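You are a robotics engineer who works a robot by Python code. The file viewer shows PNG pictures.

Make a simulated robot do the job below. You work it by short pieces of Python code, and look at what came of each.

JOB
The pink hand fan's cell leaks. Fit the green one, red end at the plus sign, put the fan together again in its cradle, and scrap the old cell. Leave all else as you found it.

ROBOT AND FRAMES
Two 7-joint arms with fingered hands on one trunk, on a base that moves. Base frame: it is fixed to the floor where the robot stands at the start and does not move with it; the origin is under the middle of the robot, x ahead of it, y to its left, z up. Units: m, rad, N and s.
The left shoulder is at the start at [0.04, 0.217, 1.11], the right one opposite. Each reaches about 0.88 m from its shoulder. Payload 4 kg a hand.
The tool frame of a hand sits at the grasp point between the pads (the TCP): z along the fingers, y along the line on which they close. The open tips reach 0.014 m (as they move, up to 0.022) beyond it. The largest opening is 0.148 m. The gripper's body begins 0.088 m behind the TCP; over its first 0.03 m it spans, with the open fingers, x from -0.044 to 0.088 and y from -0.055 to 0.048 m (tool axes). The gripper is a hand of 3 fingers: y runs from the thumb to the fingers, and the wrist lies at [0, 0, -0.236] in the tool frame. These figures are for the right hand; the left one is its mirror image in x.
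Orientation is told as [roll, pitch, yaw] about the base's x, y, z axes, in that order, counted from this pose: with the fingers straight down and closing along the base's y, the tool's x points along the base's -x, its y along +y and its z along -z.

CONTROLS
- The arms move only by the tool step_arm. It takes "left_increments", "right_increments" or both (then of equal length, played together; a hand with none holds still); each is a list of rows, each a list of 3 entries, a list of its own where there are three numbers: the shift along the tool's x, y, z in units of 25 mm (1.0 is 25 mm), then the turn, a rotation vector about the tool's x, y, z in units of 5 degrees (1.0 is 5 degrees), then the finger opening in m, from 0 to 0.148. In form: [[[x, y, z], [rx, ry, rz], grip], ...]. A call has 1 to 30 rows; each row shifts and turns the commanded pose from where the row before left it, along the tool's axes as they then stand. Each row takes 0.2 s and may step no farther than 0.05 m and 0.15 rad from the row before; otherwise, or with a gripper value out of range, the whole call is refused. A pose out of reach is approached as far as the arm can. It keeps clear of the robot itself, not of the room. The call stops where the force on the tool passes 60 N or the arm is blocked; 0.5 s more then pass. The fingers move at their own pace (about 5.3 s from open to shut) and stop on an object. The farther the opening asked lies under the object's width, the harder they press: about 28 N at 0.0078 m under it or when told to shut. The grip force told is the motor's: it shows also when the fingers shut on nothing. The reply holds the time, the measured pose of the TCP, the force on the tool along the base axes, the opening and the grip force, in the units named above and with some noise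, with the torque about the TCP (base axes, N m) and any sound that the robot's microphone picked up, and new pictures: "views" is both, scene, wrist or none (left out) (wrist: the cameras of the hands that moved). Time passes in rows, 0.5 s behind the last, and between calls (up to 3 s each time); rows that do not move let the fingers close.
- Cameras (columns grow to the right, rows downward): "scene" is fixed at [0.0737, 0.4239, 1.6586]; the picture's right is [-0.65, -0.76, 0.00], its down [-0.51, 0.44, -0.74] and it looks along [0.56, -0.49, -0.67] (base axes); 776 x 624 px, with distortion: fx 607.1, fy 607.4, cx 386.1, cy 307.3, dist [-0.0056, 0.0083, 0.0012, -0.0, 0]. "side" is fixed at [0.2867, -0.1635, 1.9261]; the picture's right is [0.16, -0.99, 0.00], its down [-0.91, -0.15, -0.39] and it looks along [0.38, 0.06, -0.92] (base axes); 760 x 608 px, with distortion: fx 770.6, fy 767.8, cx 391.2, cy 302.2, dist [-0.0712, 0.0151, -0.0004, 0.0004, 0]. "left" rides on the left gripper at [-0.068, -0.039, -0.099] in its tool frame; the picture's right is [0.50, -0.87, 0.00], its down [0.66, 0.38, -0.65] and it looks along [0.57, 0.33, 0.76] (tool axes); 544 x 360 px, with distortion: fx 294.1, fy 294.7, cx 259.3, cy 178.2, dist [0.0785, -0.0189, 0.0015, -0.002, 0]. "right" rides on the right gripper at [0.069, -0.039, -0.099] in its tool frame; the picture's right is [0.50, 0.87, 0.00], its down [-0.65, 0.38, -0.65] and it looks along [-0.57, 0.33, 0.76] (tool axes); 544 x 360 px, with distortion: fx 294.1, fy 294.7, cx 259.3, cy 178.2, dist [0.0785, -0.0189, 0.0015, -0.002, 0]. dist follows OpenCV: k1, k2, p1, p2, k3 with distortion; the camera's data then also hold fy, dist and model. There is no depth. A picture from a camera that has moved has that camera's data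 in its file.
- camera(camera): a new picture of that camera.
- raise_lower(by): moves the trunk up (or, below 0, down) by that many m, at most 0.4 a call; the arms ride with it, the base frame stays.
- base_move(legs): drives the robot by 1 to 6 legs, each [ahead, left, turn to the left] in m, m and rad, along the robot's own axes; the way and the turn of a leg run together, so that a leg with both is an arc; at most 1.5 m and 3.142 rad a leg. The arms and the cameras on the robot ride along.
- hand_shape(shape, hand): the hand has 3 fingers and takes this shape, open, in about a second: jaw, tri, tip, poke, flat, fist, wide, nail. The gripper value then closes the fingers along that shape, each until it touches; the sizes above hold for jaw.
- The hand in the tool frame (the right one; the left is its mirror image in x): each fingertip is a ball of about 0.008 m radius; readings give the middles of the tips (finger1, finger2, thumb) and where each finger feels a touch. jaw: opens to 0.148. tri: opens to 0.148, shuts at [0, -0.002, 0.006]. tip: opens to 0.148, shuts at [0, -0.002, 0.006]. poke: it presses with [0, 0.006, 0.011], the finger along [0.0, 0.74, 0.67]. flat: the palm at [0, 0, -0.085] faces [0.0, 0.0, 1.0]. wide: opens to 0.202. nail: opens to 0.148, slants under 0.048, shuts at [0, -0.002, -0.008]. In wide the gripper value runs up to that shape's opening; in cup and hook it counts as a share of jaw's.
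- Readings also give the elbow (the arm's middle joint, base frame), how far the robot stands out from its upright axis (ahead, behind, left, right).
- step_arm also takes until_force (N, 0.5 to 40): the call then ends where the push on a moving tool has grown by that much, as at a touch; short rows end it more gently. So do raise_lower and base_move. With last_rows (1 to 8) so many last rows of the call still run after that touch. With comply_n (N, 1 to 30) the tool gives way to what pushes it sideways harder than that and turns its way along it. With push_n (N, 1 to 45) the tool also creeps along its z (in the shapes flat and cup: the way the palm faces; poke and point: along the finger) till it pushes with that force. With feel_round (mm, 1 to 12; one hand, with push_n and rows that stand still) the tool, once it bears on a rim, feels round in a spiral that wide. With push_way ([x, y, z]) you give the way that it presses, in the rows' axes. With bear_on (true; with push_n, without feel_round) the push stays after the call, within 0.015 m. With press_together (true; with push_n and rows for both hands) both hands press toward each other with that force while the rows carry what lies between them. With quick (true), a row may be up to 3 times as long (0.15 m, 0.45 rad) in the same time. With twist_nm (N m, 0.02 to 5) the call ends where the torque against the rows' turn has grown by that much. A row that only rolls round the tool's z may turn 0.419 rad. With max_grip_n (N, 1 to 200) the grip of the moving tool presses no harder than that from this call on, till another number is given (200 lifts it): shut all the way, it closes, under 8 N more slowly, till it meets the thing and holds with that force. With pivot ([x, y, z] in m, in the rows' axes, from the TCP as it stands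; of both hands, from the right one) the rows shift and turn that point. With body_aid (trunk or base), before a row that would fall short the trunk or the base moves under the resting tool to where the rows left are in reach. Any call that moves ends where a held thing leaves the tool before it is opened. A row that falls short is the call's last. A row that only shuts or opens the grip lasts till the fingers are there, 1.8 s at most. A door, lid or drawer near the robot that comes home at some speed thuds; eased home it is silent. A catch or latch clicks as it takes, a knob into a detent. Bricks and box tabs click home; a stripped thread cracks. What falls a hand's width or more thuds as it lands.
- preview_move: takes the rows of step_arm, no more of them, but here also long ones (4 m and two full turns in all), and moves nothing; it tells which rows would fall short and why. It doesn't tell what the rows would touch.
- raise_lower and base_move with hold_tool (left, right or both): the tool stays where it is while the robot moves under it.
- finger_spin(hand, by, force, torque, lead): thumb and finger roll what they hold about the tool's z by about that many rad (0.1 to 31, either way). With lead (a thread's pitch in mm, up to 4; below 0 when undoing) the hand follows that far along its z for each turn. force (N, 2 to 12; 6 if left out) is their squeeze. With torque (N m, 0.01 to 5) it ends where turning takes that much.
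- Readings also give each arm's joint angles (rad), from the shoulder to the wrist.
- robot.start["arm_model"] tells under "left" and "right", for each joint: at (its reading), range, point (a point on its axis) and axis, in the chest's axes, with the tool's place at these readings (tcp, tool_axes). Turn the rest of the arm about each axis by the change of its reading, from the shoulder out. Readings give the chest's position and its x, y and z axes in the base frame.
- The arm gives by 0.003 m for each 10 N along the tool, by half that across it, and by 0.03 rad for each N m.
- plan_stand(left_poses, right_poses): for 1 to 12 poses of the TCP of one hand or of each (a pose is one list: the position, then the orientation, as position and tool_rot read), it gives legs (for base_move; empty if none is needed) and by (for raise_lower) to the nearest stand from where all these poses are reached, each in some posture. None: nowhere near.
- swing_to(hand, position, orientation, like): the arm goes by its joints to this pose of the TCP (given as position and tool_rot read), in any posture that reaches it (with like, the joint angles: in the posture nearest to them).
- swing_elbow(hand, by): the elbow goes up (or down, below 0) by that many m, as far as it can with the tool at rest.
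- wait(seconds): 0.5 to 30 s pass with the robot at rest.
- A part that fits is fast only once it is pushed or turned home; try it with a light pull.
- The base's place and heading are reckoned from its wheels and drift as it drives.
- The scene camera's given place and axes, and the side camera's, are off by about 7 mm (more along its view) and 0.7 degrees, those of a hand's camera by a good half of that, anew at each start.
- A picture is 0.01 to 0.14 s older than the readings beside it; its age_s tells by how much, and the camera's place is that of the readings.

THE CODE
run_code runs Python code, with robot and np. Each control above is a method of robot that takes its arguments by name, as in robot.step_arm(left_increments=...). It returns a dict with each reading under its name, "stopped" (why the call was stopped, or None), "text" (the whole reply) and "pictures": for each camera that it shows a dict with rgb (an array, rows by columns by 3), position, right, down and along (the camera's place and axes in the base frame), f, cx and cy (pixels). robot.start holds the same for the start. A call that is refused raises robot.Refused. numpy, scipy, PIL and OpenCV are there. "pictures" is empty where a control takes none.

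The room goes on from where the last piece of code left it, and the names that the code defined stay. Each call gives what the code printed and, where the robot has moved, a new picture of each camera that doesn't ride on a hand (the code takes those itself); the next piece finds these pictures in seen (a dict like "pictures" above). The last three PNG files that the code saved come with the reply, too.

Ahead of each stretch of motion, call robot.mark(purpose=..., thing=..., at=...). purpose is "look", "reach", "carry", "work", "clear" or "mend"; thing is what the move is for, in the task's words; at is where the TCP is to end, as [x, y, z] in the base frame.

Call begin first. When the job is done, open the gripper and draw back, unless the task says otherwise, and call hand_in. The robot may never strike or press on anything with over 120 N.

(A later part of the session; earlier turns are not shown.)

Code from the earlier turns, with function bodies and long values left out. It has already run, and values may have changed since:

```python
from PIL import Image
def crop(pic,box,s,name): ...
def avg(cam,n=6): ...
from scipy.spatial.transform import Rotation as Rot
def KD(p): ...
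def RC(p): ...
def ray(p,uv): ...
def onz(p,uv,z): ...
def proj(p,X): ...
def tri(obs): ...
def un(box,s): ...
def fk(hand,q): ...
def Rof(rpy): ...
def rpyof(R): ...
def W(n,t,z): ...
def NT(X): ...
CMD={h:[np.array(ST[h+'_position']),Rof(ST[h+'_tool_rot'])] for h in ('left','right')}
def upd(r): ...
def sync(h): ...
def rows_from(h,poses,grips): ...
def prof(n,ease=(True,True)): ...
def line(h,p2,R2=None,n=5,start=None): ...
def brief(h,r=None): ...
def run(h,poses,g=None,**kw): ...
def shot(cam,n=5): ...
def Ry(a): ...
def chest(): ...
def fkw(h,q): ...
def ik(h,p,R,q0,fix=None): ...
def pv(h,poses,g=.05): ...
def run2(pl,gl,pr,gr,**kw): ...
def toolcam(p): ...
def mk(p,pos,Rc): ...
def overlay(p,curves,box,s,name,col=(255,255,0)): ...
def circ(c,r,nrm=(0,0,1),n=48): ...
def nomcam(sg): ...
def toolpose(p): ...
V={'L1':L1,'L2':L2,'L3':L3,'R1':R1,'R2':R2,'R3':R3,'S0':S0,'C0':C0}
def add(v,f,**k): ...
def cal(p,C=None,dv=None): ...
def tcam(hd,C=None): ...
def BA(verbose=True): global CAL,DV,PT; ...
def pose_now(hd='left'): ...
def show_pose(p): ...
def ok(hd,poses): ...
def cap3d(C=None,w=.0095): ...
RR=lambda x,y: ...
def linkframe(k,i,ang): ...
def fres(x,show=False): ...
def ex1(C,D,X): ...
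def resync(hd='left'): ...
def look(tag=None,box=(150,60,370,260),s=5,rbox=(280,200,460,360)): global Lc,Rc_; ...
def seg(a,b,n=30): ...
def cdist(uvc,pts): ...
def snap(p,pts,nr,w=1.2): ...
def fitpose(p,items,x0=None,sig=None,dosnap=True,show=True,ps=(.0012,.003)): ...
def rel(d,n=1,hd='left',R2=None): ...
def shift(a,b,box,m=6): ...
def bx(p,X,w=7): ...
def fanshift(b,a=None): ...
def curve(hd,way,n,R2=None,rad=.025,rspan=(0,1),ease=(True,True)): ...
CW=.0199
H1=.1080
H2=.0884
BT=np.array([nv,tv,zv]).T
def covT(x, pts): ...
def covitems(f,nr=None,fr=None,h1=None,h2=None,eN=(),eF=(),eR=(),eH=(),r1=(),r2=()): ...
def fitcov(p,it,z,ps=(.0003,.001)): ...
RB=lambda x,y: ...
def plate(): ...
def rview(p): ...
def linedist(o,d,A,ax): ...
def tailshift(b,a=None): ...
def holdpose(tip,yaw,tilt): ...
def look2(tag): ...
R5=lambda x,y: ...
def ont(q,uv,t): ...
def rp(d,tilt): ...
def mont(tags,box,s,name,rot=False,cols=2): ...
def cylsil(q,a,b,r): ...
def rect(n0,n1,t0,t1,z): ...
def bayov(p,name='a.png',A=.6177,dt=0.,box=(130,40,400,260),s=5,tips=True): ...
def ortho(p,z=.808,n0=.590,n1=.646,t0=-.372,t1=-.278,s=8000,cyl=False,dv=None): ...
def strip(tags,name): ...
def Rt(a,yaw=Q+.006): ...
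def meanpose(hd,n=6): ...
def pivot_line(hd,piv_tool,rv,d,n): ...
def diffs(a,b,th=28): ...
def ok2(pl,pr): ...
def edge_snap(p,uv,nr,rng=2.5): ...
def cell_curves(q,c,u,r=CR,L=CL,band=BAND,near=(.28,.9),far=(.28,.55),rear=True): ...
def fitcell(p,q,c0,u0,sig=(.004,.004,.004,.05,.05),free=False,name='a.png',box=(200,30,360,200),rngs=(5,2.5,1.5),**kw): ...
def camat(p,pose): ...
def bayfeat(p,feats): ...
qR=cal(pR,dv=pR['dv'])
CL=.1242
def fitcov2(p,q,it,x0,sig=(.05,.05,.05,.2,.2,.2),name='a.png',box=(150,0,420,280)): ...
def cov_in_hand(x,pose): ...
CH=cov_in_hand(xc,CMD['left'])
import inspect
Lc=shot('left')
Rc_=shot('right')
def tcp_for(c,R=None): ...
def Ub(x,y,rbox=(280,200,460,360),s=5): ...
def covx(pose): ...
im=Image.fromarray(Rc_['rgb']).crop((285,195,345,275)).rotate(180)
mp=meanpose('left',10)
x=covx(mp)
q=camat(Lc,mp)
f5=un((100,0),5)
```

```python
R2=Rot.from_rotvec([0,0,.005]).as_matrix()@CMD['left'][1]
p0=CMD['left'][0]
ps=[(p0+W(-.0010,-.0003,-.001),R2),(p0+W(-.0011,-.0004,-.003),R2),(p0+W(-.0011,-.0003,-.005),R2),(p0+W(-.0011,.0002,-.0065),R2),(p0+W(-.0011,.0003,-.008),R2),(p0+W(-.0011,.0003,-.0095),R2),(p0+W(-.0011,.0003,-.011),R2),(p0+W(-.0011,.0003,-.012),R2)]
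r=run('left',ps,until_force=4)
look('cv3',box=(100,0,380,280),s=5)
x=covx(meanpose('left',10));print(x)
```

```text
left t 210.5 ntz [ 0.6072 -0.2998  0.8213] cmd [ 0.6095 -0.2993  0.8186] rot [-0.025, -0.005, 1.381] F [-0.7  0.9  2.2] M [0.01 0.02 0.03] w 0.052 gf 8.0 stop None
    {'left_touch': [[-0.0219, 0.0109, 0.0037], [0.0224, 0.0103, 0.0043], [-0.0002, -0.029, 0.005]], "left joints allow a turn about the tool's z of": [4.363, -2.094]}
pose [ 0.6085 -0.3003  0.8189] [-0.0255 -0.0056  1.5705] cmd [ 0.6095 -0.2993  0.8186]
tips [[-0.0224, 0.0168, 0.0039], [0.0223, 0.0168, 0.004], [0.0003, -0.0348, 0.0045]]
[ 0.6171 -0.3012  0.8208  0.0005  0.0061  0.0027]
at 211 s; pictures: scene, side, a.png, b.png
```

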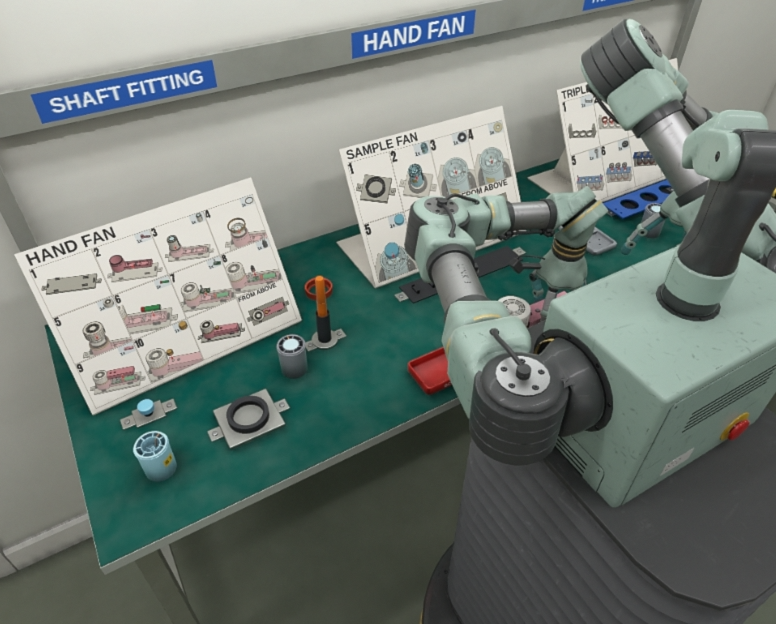

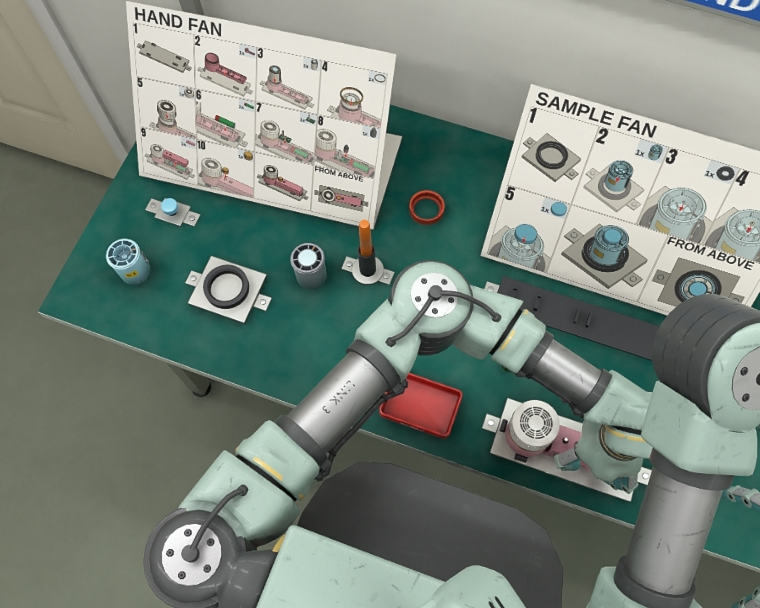

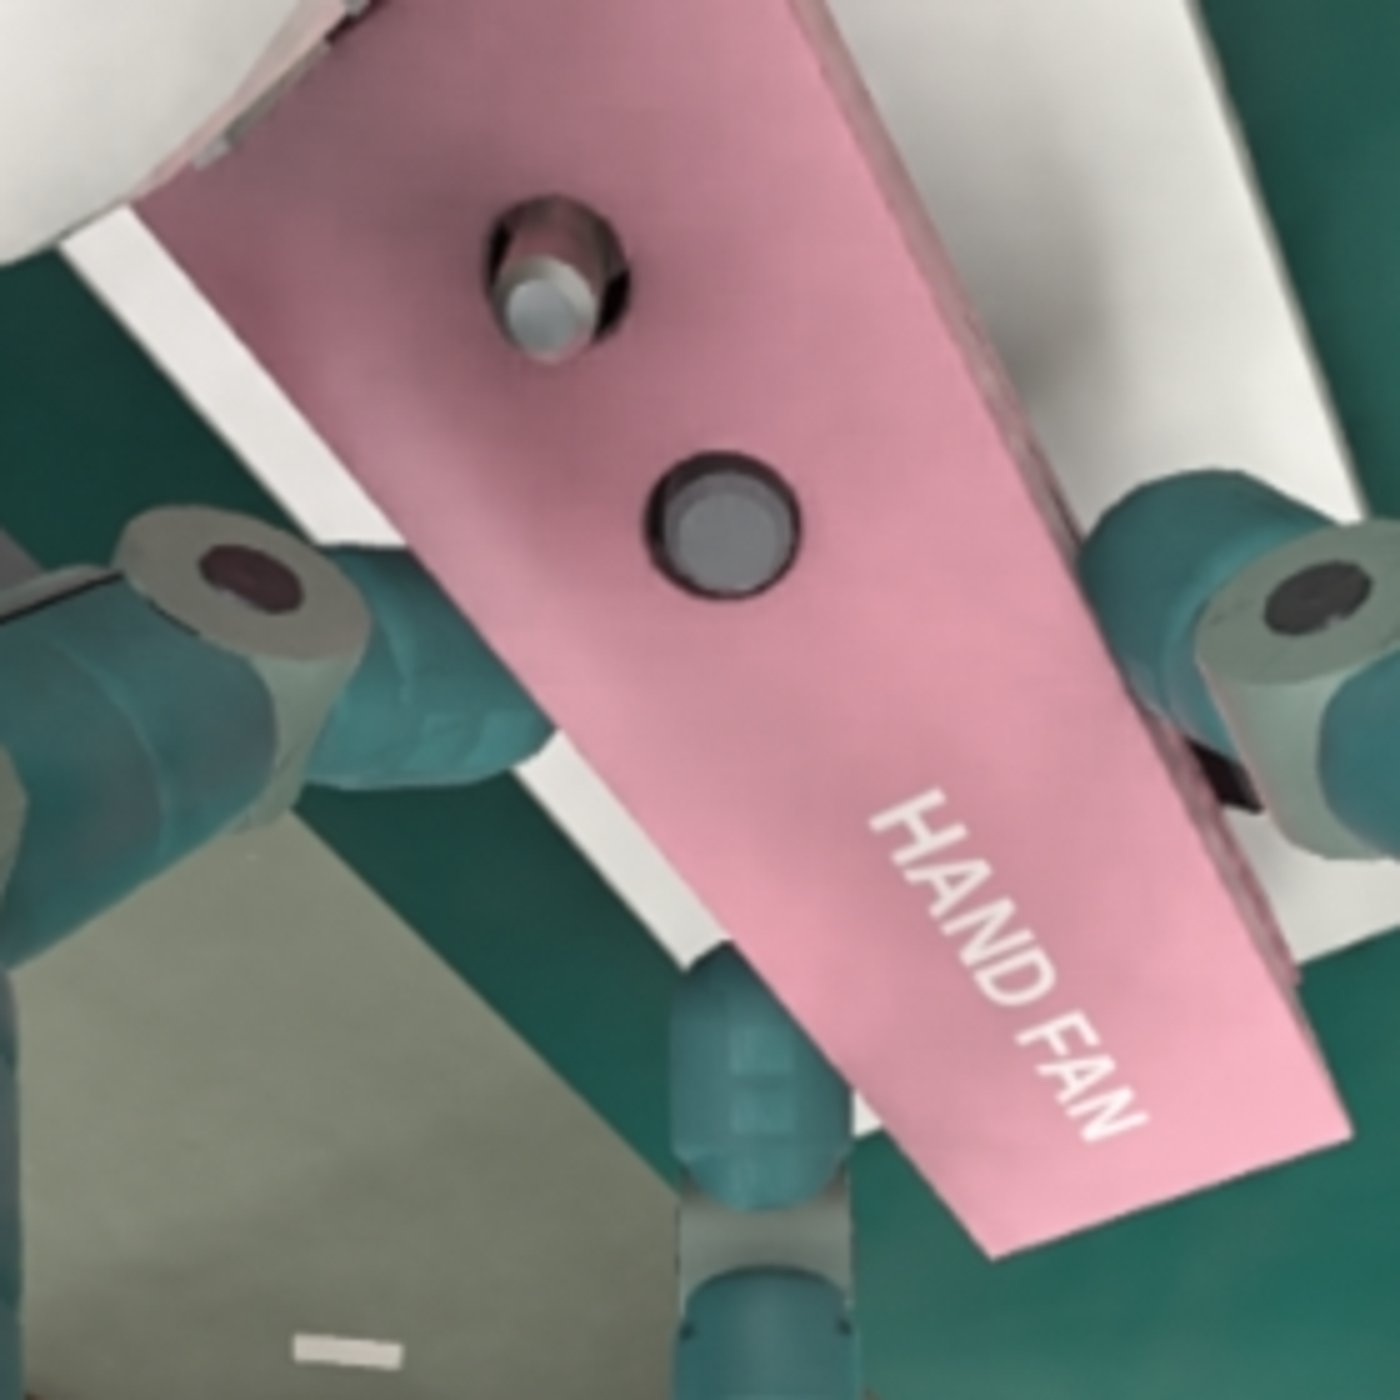

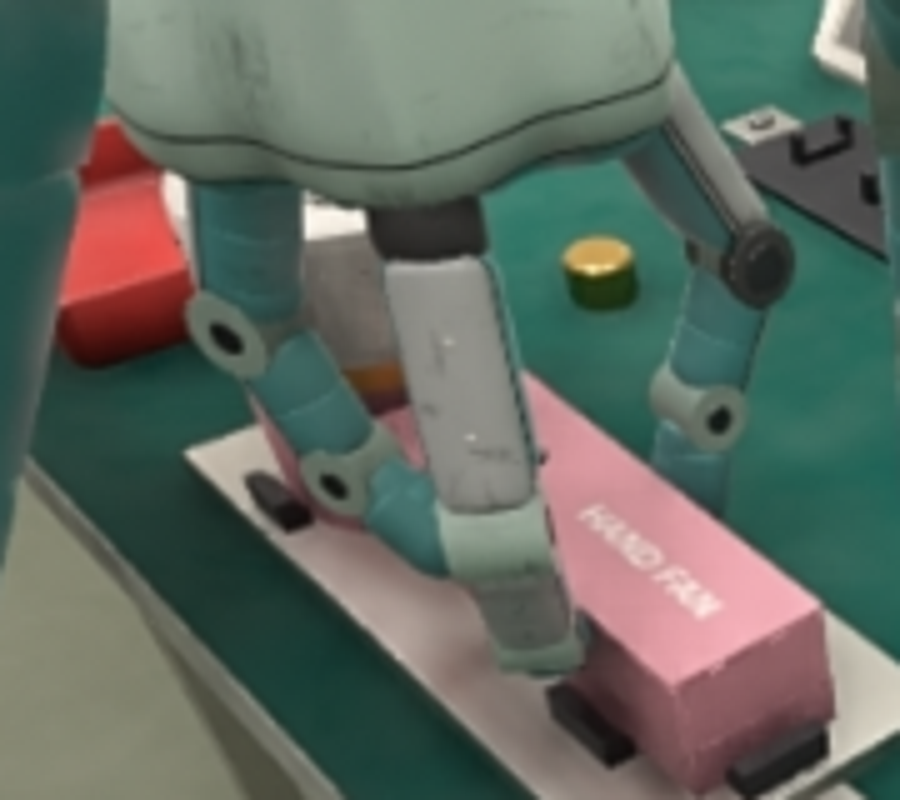

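```python
robot.mark(purpose='work',thing='cover of the pink hand fan',at=list(CMD['left'][0]+W(0,0,-.002)))
p0,R0=CMD['left']
ps=[(p0+W(0,0,-d),R0) for d in (0,0,.001,.002,.003,.004,.005,.006,.006,.006)]
r=run('left',ps,.042,max_grip_n=25,until_force=18)
print(r['text'])
look('cv4',box=(100,0,380,280),s=5)
x=covx(meanpose('left',10));print(x)
```

```text
left t 212.7 ntz [ 0.6103 -0.2999  0.8177] cmd [ 0.6095 -0.2993  0.8126] rot [-0.033, -0.005, 1.383] F [-0.5  1.4 10.1] M [ 0.   -0.17  0.05] w 0.0445 gf 9.3 stop None
    {'left_mean force': [-0.57, 1.88, 10.41], 'left_touch': [[-0.0104, 0.0117, 0.0006], [0.01, 0.0108, 0.0019], [0.0001, -0.029, 0.0064]], 'right_mean force': [0.11, -0.25, -0.55], "left joints allow a turn about the tool's z of": [4.363, -2.094], 'heard': 'snap'}
time: 212.7
left_position: [0.5435, -0.4087, 0.8177]
left_tool_rot: [-0.033, -0.005, 1.383]
left_contact_force: [-0.2, 1.5, 10.1]
left_mean force: [-0.57, 1.88, 10.41]
left_moment: [-0.03, -0.17, 0.05]
left_grip_width: 0.0445
left_grasp_force: 9.3
left_shape: jaw
left_fingertips: [[-0.0094, 0.0153, 0.0016], [0.0098, 0.0155, 0.0007], [-0.0009, -0.034, 0.0059]]
left_touch: [[-0.0104, 0.0117, 0.0006], [0.01, 0.0108, 0.0019], [0.0001, -0.029, 0.0064]]
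left_joint angles: [1.531, -0.258, -1.709, 1.55, -2.183, 1.751, 1.276]
left_elbow: [0.6183, -0.1412, 1.0908]
right_position: [0.4331, -0.6118, 0.9268]
right_tool_rot: [-0.011, 0.0, 0.117]
right_contact_force: [-0.8, -0.2, 0.4]
right_mean force: [0.11, -0.25, -0.55]
right_moment: [0.0, -0.01, 0.0]
right_grip_width: 0.1474
right_grasp_force: 0.0
right_shape: jaw
right_fingertips: [[0.0709, 0.0408, 0.0063], [-0.071, 0.0399, 0.0062], [-0.0001, -0.0818, 0.0064]]
right_joint angles: [2.232, -0.195, 2.028, 2.372, 0.979, 1.073, -0.942]
right_elbow: [0.52, -0.3982, 1.322]
left joints allow a turn about the tool's z of: [4.363, -2.094]
trunk travel left (down, up): [-0.281, 0.225]
robot x, y, heading: [0.2203, -0.1629, -0.186]
stands out: [0.454, 0.276, 0.283, 0.488]
chest position: [0.2259, -0.1676, 1.1096]
chest axes: [[0.9828, -0.1845, -0.0032], [0.1845, 0.9828, 0.0009], [0.003, -0.0014, 1.0]]
heard: snap
pose [ 0.6096 -0.2994  0.8171] [-0.0325 -0.0034  1.5689] cmd [ 0.6095 -0.2993  0.8126]
tips [[-0.0094, 0.0153, 0.0016], [0.0098, 0.0155, 0.0007], [-0.0009, -0.034, 0.0059]]
[ 0.6181 -0.3002  0.819  -0.0017 -0.0008  0.0011]
at 213 s; pictures: scene, side, a.png, b.png
```

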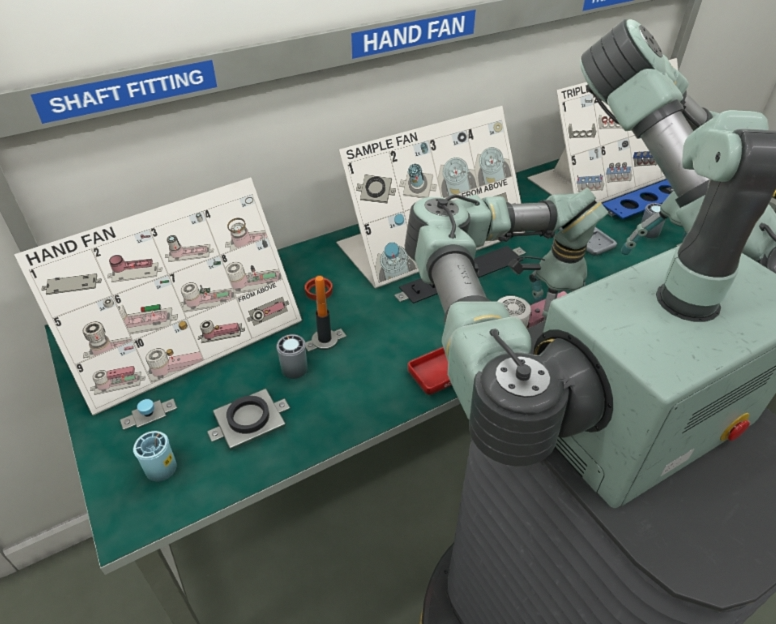

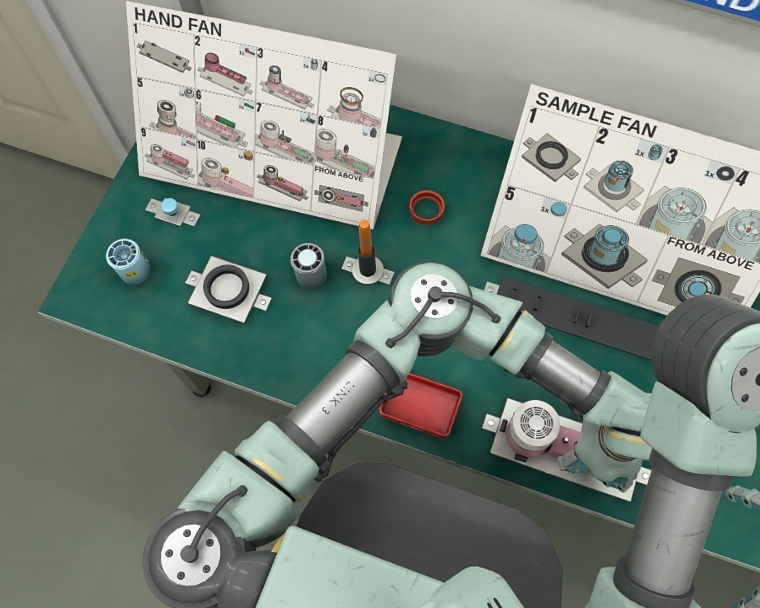

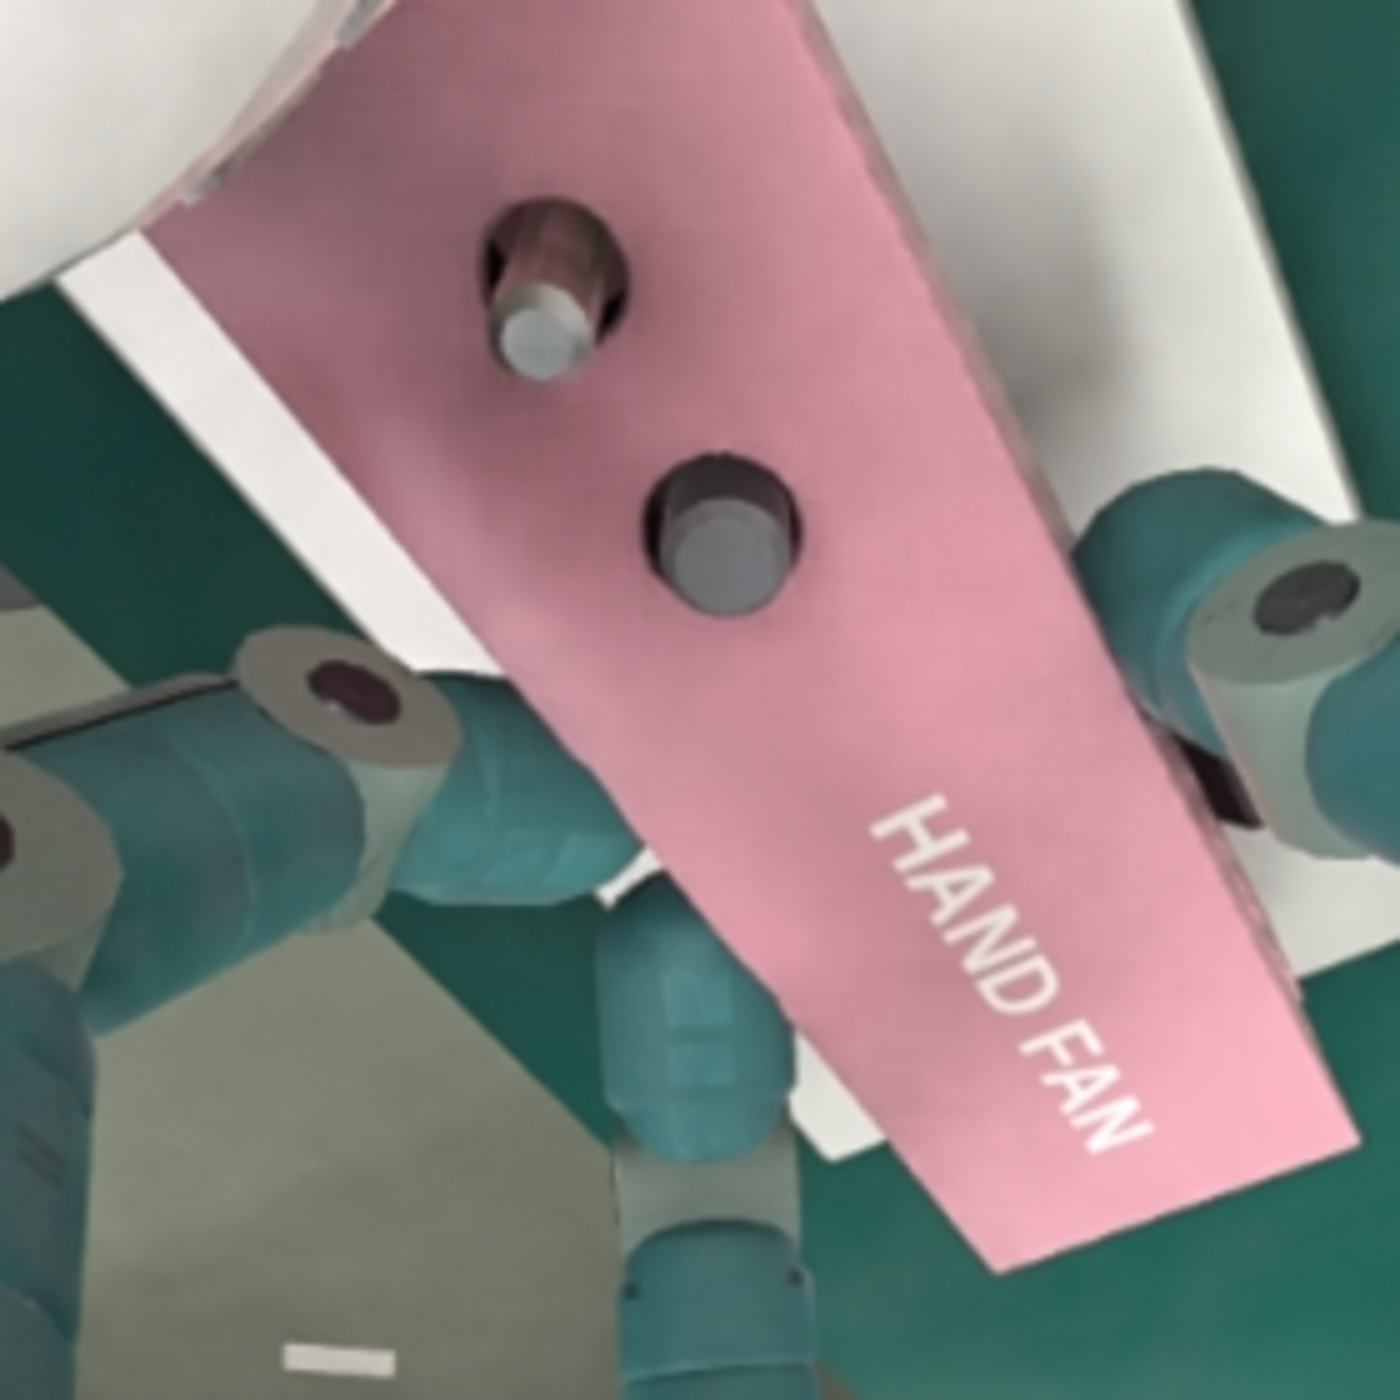

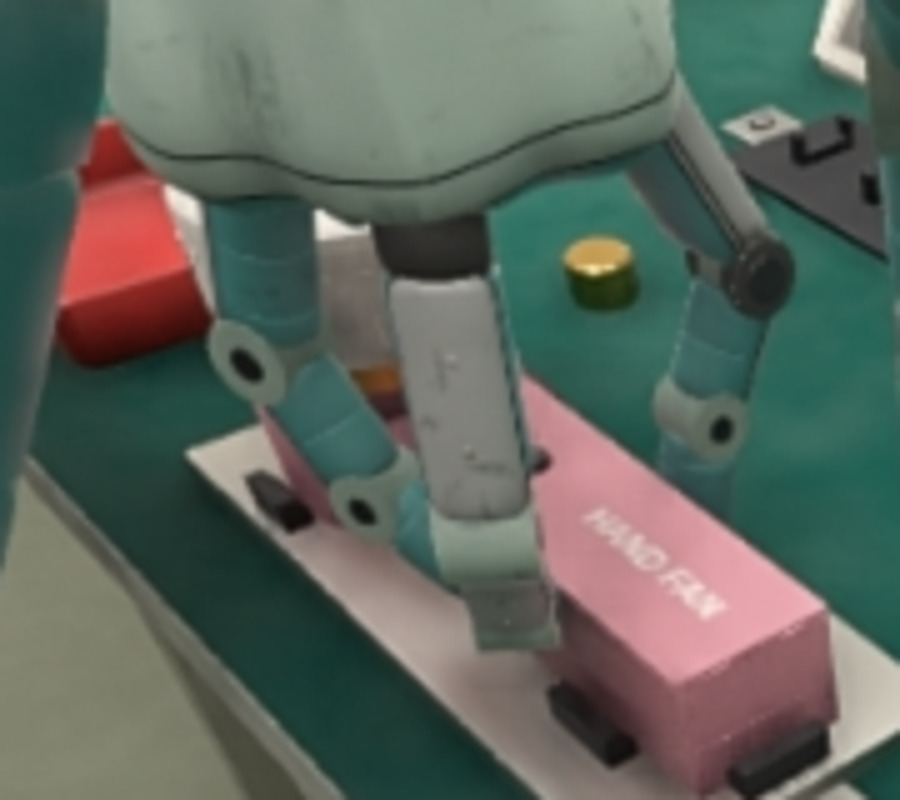

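```python
p0,R0=CMD['left']
ps=[(p0+W(0,0,d),R0) for d in (.002,.004,.0055,.007,.007,.007)]
r=run('left',ps)
look('cv5',box=(100,0,380,280),s=5)
ims=[Image.fromarray(V[k]['rgb']).crop((285,195,345,260)).rotate(180).resize((480,520),Image.BICUBIC) for k in ('cv3r','cv4r','cv5r')]
Image.fromarray(np.hstack([np.array(i) for i in ims])).save('c.png')
```

```text
left t 214.5 ntz [ 0.6083 -0.3002  0.8208] cmd [ 0.6095 -0.2993  0.8196] rot [-0.033, -0.006, 1.385] F [-1.1  0.1  0.4] M [0.03 0.01 0.03] w 0.0442 gf 9.2 stop None
    {'left_mean force': [-0.32, 0.28, 0.43], 'left_touch': [[-0.0119, 0.0108, 0.0019], [0.0124, 0.0117, 0.0024], [-0.0002, -0.0293, 0.0067]], 'right_mean force': [0.18, 0.2, -0.02], "left joints allow a turn about the tool's z of": [4.363, -2.094], 'heard': 'pop'}
pose [ 0.6087 -0.2995  0.8199] [-0.0327 -0.0055  1.5709] cmd [ 0.6095 -0.2993  0.8196]
tips [[-0.0123, 0.0158, 0.0021], [0.0121, 0.0158, 0.0013], [-0.0009, -0.034, 0.0059]]
at 214 s; pictures: scene, side, a.png, b.png, c.png
```

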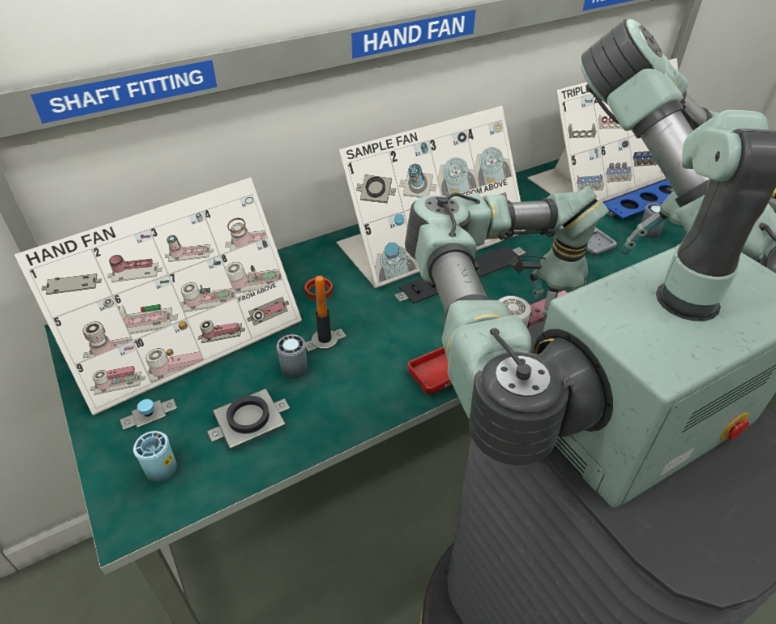

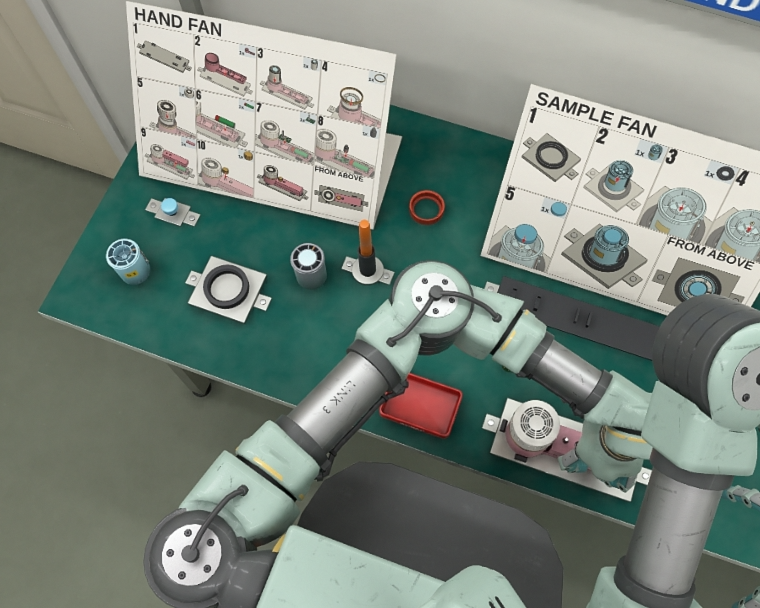

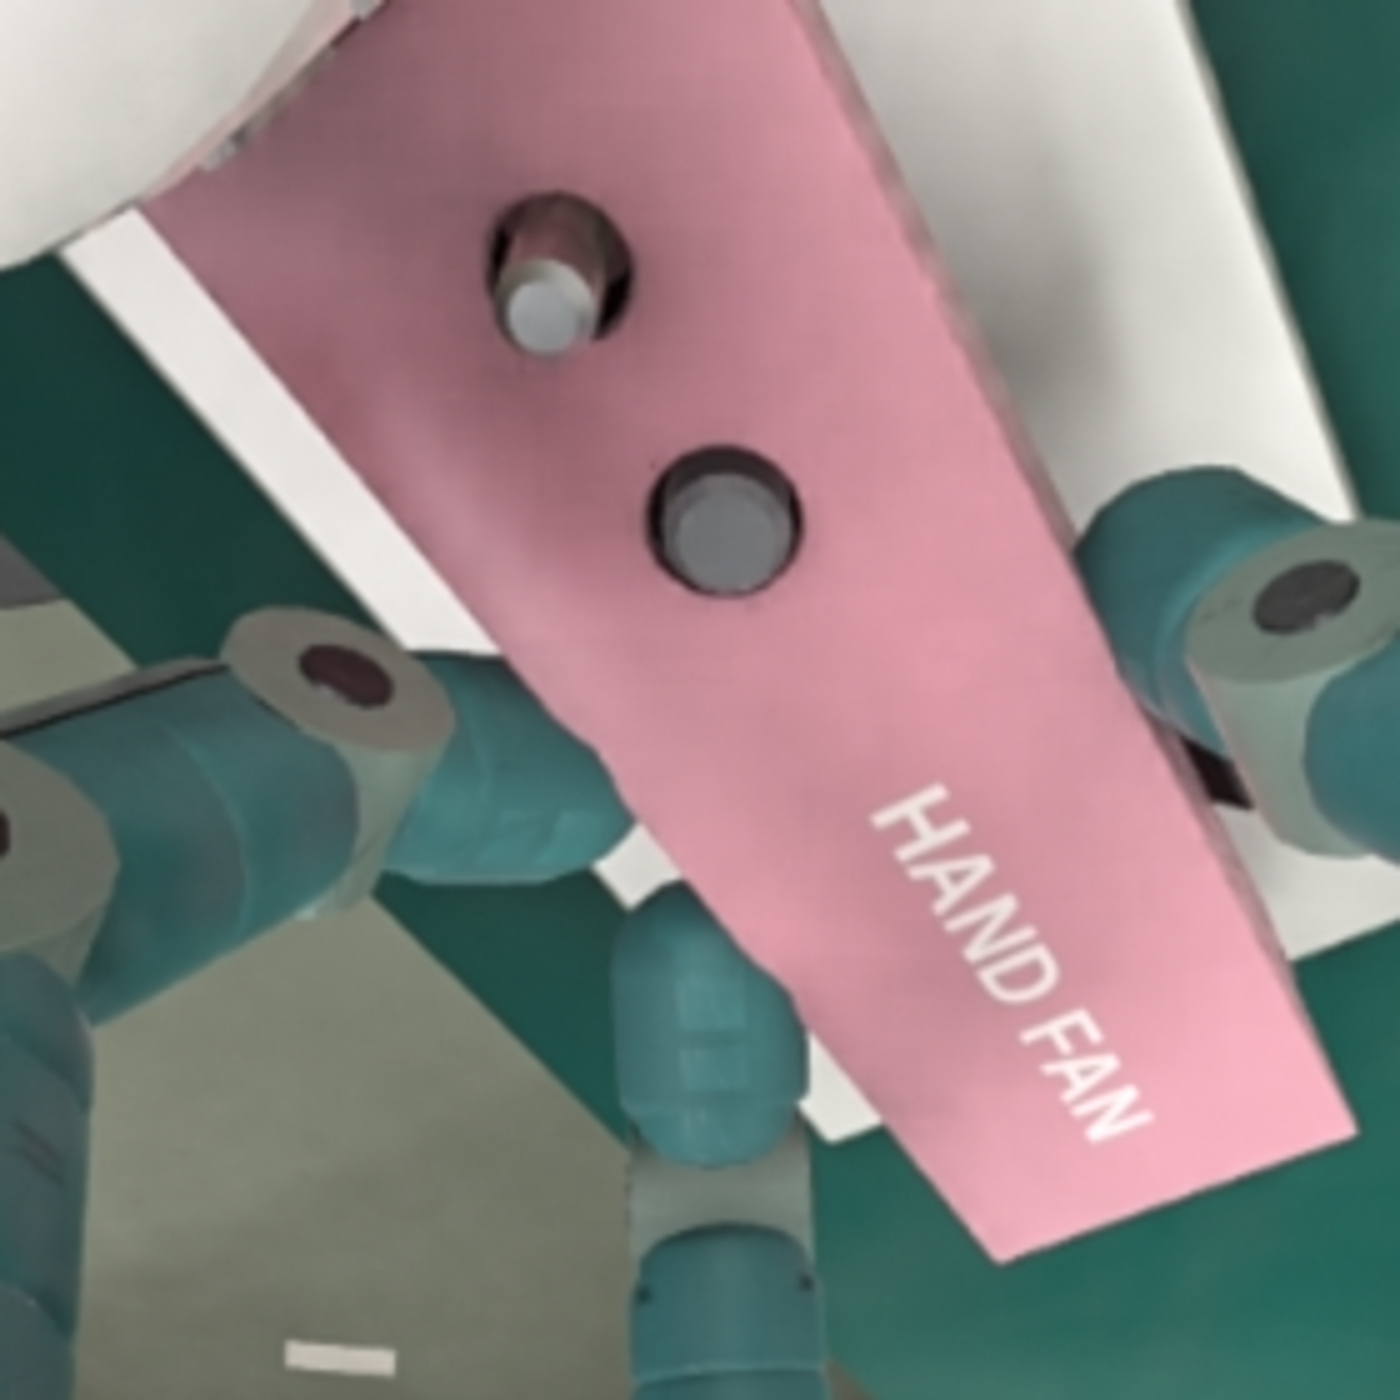

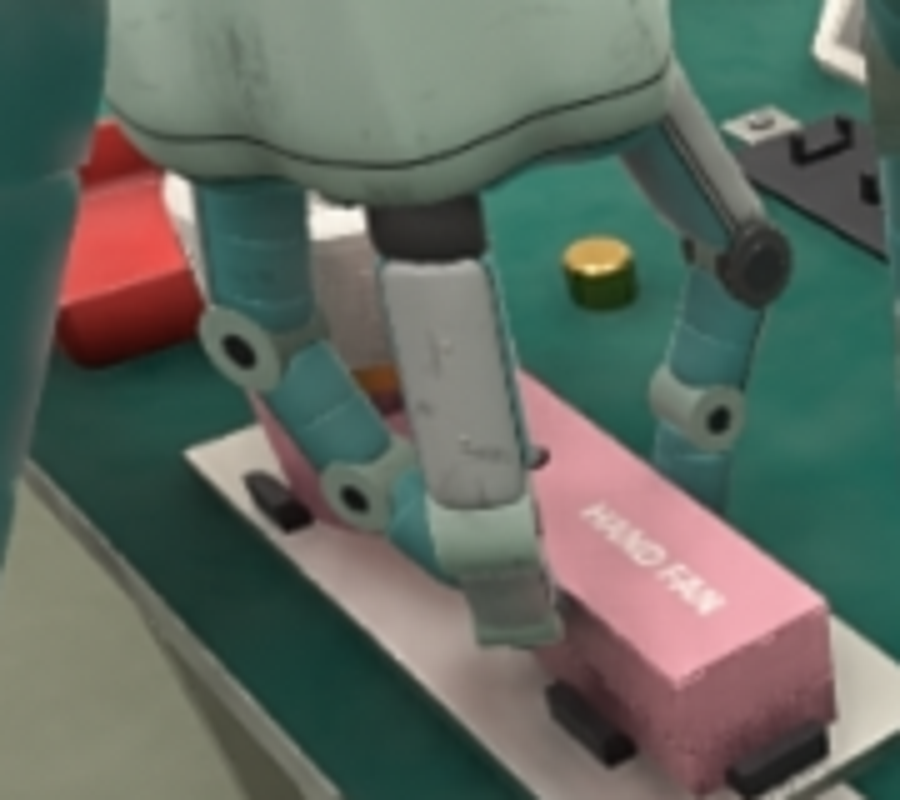

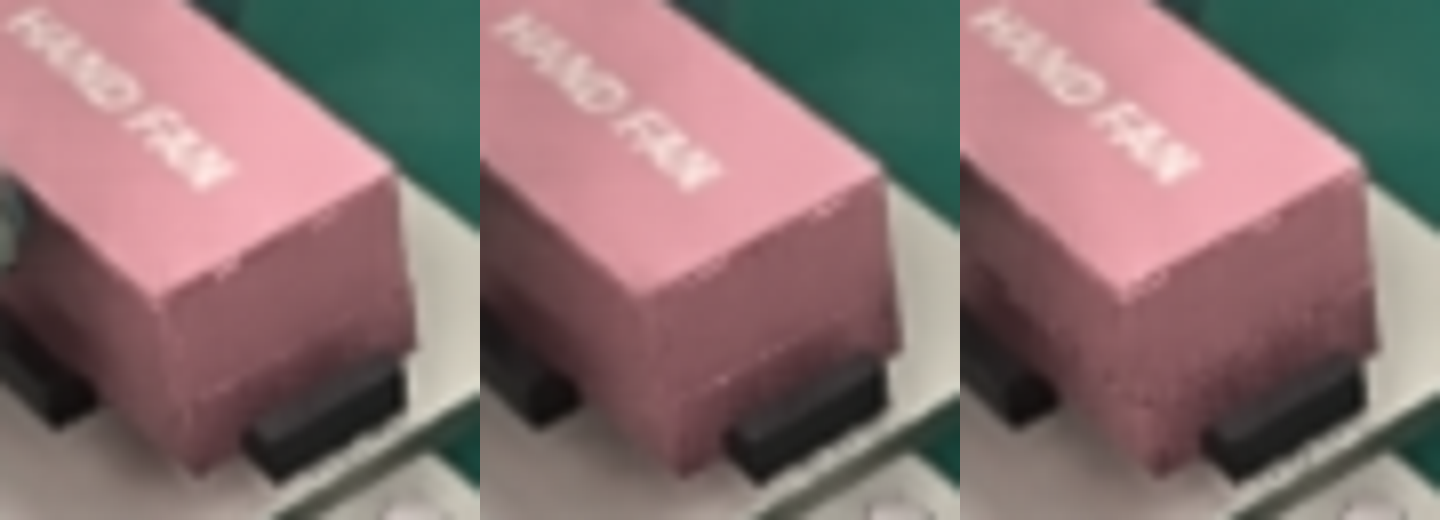

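```python
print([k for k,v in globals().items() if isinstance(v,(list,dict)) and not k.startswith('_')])
for k,p in V.items():
    if isinstance(p,dict) and 'st' in p:
        s=p['st']
        try: print(k,p.get('cam'),s.get('time'),NT(s['left_position']),'cmd',NT(p['cmd'][0]) if 'cmd' in p else None,'F',s.get('left_contact_force'),s.get('left_mean force'),'w',s['left_grip_width'],s['left_grasp_force'],s.get('heard'),'R',NT(s['right_position']).round(3))
        except Exception as e: print(k,e)
```

```text
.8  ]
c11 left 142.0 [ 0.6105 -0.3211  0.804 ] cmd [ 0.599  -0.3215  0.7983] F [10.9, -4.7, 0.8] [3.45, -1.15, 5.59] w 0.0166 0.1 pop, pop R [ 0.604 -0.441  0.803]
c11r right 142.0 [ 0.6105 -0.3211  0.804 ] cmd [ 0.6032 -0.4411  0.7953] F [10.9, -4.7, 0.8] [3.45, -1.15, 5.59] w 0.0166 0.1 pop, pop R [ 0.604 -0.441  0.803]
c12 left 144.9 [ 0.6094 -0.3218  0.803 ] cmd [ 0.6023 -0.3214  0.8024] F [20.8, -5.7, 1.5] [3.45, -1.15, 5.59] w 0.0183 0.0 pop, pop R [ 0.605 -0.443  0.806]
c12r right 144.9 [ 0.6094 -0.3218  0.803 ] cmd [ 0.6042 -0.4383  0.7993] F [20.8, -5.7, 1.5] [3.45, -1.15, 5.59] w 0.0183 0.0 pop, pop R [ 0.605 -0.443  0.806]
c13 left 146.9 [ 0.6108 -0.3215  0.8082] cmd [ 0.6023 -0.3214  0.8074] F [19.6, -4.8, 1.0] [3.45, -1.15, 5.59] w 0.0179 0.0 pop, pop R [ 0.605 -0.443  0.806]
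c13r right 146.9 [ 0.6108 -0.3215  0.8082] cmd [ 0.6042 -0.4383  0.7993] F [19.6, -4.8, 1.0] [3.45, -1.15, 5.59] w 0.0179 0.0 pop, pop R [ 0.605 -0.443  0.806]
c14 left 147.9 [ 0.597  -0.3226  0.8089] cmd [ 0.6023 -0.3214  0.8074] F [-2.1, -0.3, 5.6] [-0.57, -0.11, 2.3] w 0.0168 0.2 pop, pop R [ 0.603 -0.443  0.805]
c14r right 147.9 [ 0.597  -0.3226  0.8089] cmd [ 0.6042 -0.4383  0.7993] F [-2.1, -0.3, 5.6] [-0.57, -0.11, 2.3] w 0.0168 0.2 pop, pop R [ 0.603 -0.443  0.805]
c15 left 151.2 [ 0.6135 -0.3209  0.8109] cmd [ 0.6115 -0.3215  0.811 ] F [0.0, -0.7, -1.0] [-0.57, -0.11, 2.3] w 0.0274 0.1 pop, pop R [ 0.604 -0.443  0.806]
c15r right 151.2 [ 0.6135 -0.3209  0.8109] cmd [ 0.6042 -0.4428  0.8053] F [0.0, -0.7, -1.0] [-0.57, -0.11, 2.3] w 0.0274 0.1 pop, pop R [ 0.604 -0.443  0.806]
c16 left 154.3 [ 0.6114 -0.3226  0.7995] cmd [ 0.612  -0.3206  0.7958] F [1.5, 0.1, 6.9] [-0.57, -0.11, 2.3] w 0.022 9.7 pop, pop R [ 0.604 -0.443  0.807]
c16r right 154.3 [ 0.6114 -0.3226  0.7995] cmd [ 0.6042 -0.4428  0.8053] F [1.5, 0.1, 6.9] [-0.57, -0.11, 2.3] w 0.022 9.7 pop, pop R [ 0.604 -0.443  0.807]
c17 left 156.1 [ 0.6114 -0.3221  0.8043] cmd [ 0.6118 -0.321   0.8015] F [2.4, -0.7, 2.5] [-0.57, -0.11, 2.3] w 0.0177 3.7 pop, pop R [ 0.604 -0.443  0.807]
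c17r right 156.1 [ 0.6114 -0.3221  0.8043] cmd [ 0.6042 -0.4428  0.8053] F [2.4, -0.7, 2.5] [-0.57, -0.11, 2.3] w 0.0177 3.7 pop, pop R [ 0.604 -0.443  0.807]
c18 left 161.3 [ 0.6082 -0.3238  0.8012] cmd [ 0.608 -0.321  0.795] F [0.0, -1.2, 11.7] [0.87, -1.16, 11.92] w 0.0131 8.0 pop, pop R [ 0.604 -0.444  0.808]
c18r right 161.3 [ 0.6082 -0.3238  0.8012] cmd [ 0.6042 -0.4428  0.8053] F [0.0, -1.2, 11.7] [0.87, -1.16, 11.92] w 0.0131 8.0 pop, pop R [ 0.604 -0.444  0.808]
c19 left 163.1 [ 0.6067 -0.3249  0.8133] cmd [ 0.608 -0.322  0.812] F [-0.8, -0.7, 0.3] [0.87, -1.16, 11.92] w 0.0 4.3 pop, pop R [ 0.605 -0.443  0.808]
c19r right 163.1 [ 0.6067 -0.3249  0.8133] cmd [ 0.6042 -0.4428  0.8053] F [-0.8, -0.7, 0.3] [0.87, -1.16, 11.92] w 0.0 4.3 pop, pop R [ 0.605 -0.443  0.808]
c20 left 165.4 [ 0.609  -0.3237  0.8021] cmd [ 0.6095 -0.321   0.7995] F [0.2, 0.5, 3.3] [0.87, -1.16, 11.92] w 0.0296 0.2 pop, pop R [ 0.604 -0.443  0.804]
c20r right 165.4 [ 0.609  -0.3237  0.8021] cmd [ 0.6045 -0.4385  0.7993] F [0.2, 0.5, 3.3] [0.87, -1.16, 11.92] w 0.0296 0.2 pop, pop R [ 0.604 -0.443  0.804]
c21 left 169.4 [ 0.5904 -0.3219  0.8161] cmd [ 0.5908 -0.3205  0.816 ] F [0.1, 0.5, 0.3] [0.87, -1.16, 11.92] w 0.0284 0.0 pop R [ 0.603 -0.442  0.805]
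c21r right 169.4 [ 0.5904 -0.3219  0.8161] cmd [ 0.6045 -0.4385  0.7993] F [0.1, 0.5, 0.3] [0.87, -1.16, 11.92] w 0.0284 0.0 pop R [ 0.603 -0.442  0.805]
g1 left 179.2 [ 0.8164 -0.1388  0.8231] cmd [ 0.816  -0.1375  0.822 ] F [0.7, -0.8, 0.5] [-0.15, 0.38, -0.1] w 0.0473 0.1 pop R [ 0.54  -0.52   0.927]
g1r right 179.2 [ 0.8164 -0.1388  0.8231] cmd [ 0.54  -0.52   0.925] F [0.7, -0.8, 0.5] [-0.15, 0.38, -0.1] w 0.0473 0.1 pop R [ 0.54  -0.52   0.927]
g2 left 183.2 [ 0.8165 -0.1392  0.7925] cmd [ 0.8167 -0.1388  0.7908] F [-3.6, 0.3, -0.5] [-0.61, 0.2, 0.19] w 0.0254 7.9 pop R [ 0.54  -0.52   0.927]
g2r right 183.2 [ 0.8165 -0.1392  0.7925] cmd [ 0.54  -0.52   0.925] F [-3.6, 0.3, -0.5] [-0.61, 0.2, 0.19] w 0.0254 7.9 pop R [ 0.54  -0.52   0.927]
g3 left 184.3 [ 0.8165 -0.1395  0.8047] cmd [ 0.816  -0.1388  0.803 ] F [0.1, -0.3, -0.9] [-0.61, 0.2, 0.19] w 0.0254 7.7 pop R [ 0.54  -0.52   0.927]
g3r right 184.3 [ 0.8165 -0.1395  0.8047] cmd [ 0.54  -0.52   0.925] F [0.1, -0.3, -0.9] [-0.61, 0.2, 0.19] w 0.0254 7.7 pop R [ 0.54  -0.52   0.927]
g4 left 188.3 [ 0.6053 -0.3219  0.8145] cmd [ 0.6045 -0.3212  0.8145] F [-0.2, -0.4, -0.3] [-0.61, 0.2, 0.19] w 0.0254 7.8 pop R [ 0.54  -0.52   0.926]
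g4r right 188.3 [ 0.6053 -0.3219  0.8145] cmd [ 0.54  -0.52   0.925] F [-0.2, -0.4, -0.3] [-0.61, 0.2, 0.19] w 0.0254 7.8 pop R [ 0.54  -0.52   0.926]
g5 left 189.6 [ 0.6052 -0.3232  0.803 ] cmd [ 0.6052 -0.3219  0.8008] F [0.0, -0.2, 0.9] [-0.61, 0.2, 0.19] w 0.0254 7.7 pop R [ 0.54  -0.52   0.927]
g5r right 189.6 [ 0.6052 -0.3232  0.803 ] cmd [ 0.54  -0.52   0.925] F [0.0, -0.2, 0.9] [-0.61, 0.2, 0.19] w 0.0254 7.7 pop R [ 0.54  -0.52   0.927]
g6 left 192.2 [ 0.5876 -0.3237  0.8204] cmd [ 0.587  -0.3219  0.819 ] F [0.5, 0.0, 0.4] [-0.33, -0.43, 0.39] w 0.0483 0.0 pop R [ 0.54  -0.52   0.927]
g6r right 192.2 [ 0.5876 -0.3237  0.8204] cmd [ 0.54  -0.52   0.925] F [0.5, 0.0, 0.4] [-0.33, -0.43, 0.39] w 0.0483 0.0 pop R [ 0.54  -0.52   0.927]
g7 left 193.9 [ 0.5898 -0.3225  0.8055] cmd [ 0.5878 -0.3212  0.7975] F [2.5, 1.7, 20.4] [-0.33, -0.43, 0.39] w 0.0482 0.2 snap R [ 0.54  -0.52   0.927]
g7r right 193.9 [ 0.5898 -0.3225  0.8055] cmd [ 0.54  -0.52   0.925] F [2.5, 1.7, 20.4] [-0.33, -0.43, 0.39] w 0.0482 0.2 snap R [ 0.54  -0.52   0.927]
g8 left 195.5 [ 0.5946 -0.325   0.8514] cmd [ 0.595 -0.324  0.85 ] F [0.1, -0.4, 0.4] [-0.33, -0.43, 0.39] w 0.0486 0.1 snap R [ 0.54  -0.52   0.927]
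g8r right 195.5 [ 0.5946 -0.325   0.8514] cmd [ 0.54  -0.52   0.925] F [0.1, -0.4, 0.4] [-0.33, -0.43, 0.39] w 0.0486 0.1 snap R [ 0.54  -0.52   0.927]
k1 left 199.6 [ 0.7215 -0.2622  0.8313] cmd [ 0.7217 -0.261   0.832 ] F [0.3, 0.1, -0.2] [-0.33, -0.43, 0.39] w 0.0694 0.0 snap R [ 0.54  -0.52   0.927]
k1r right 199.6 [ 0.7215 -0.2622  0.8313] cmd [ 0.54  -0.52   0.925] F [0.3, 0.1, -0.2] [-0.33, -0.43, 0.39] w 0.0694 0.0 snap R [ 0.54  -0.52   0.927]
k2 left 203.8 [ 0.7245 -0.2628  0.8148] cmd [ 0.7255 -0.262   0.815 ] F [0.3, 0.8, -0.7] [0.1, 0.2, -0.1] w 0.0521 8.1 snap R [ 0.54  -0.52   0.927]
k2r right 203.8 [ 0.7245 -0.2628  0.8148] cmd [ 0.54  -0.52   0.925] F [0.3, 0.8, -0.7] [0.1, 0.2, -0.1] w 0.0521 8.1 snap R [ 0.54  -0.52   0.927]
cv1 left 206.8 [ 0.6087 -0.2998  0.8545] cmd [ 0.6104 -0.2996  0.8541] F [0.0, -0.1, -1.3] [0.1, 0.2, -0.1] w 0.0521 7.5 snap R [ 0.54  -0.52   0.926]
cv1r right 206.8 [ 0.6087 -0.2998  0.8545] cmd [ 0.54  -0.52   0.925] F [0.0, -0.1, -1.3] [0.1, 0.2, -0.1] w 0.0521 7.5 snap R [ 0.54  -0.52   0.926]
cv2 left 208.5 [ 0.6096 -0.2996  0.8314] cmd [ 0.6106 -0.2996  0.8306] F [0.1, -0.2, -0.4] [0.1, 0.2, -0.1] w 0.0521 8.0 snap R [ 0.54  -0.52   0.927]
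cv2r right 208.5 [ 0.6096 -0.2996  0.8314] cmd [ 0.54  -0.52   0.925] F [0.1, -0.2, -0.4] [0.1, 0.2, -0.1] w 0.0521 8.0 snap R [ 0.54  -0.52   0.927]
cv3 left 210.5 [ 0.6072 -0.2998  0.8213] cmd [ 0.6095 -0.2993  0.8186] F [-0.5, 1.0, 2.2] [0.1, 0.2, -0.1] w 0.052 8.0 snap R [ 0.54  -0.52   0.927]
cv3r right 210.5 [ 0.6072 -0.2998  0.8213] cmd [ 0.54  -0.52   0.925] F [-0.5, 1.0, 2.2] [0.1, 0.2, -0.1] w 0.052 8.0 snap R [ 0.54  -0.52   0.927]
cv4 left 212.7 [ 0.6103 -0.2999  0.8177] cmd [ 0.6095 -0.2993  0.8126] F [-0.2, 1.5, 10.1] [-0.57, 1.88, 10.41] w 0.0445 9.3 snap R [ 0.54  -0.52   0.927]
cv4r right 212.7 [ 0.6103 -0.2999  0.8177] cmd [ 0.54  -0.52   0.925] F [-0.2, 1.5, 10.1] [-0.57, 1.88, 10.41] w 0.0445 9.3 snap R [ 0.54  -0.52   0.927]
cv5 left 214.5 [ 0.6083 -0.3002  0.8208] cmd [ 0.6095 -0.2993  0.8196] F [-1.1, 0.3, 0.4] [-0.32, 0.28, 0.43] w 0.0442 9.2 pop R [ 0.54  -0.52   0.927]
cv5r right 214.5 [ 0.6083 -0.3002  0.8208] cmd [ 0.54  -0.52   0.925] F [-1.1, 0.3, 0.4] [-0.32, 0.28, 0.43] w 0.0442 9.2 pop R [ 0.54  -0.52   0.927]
at 214 s; pictures: none, as the robot has not moved
```

```python
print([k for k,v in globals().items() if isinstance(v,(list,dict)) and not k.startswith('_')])
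rows=[]
for k,p in list(V.items())+[(k,v) for k,v in globals().items() if isinstance(v,dict)]:
    if isinstance(p,dict) and 'st' in p and p.get('cam')=='left':
        s=p['st']
        if s['time']<143: rows.append((s['time'],k,NT(s['left_position']),'cmd',NT(p['cmd'][0]) if 'cmd' in p else None,'F',s.get('left_contact_force'),s.get('left_mean force'),'w',s['left_grip_width'],s['left_grasp_force'],s.get('heard'),'R',NT(s['right_position']).round(3)))
for r_ in sorted(rows,key=lambda a:a[0]): print(*r_)
```

```text
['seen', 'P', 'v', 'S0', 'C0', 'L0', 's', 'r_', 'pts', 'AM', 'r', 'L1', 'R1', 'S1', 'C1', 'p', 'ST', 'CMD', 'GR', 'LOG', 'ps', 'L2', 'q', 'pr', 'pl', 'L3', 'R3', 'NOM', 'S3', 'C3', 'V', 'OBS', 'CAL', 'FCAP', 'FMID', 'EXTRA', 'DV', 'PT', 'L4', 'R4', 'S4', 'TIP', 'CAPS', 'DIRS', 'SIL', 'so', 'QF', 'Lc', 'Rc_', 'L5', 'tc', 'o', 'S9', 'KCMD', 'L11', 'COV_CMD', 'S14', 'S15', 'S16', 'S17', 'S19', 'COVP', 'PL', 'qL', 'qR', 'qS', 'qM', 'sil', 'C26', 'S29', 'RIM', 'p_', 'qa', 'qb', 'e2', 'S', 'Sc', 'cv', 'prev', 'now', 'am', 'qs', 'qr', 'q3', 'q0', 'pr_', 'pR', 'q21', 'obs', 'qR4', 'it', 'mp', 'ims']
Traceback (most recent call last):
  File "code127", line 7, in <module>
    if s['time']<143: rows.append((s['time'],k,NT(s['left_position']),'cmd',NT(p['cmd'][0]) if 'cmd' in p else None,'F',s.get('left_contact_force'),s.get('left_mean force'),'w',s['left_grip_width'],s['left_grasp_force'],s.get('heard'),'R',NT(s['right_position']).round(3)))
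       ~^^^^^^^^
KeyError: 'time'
at 214 s; pictures: none, as the robot has not moved
```

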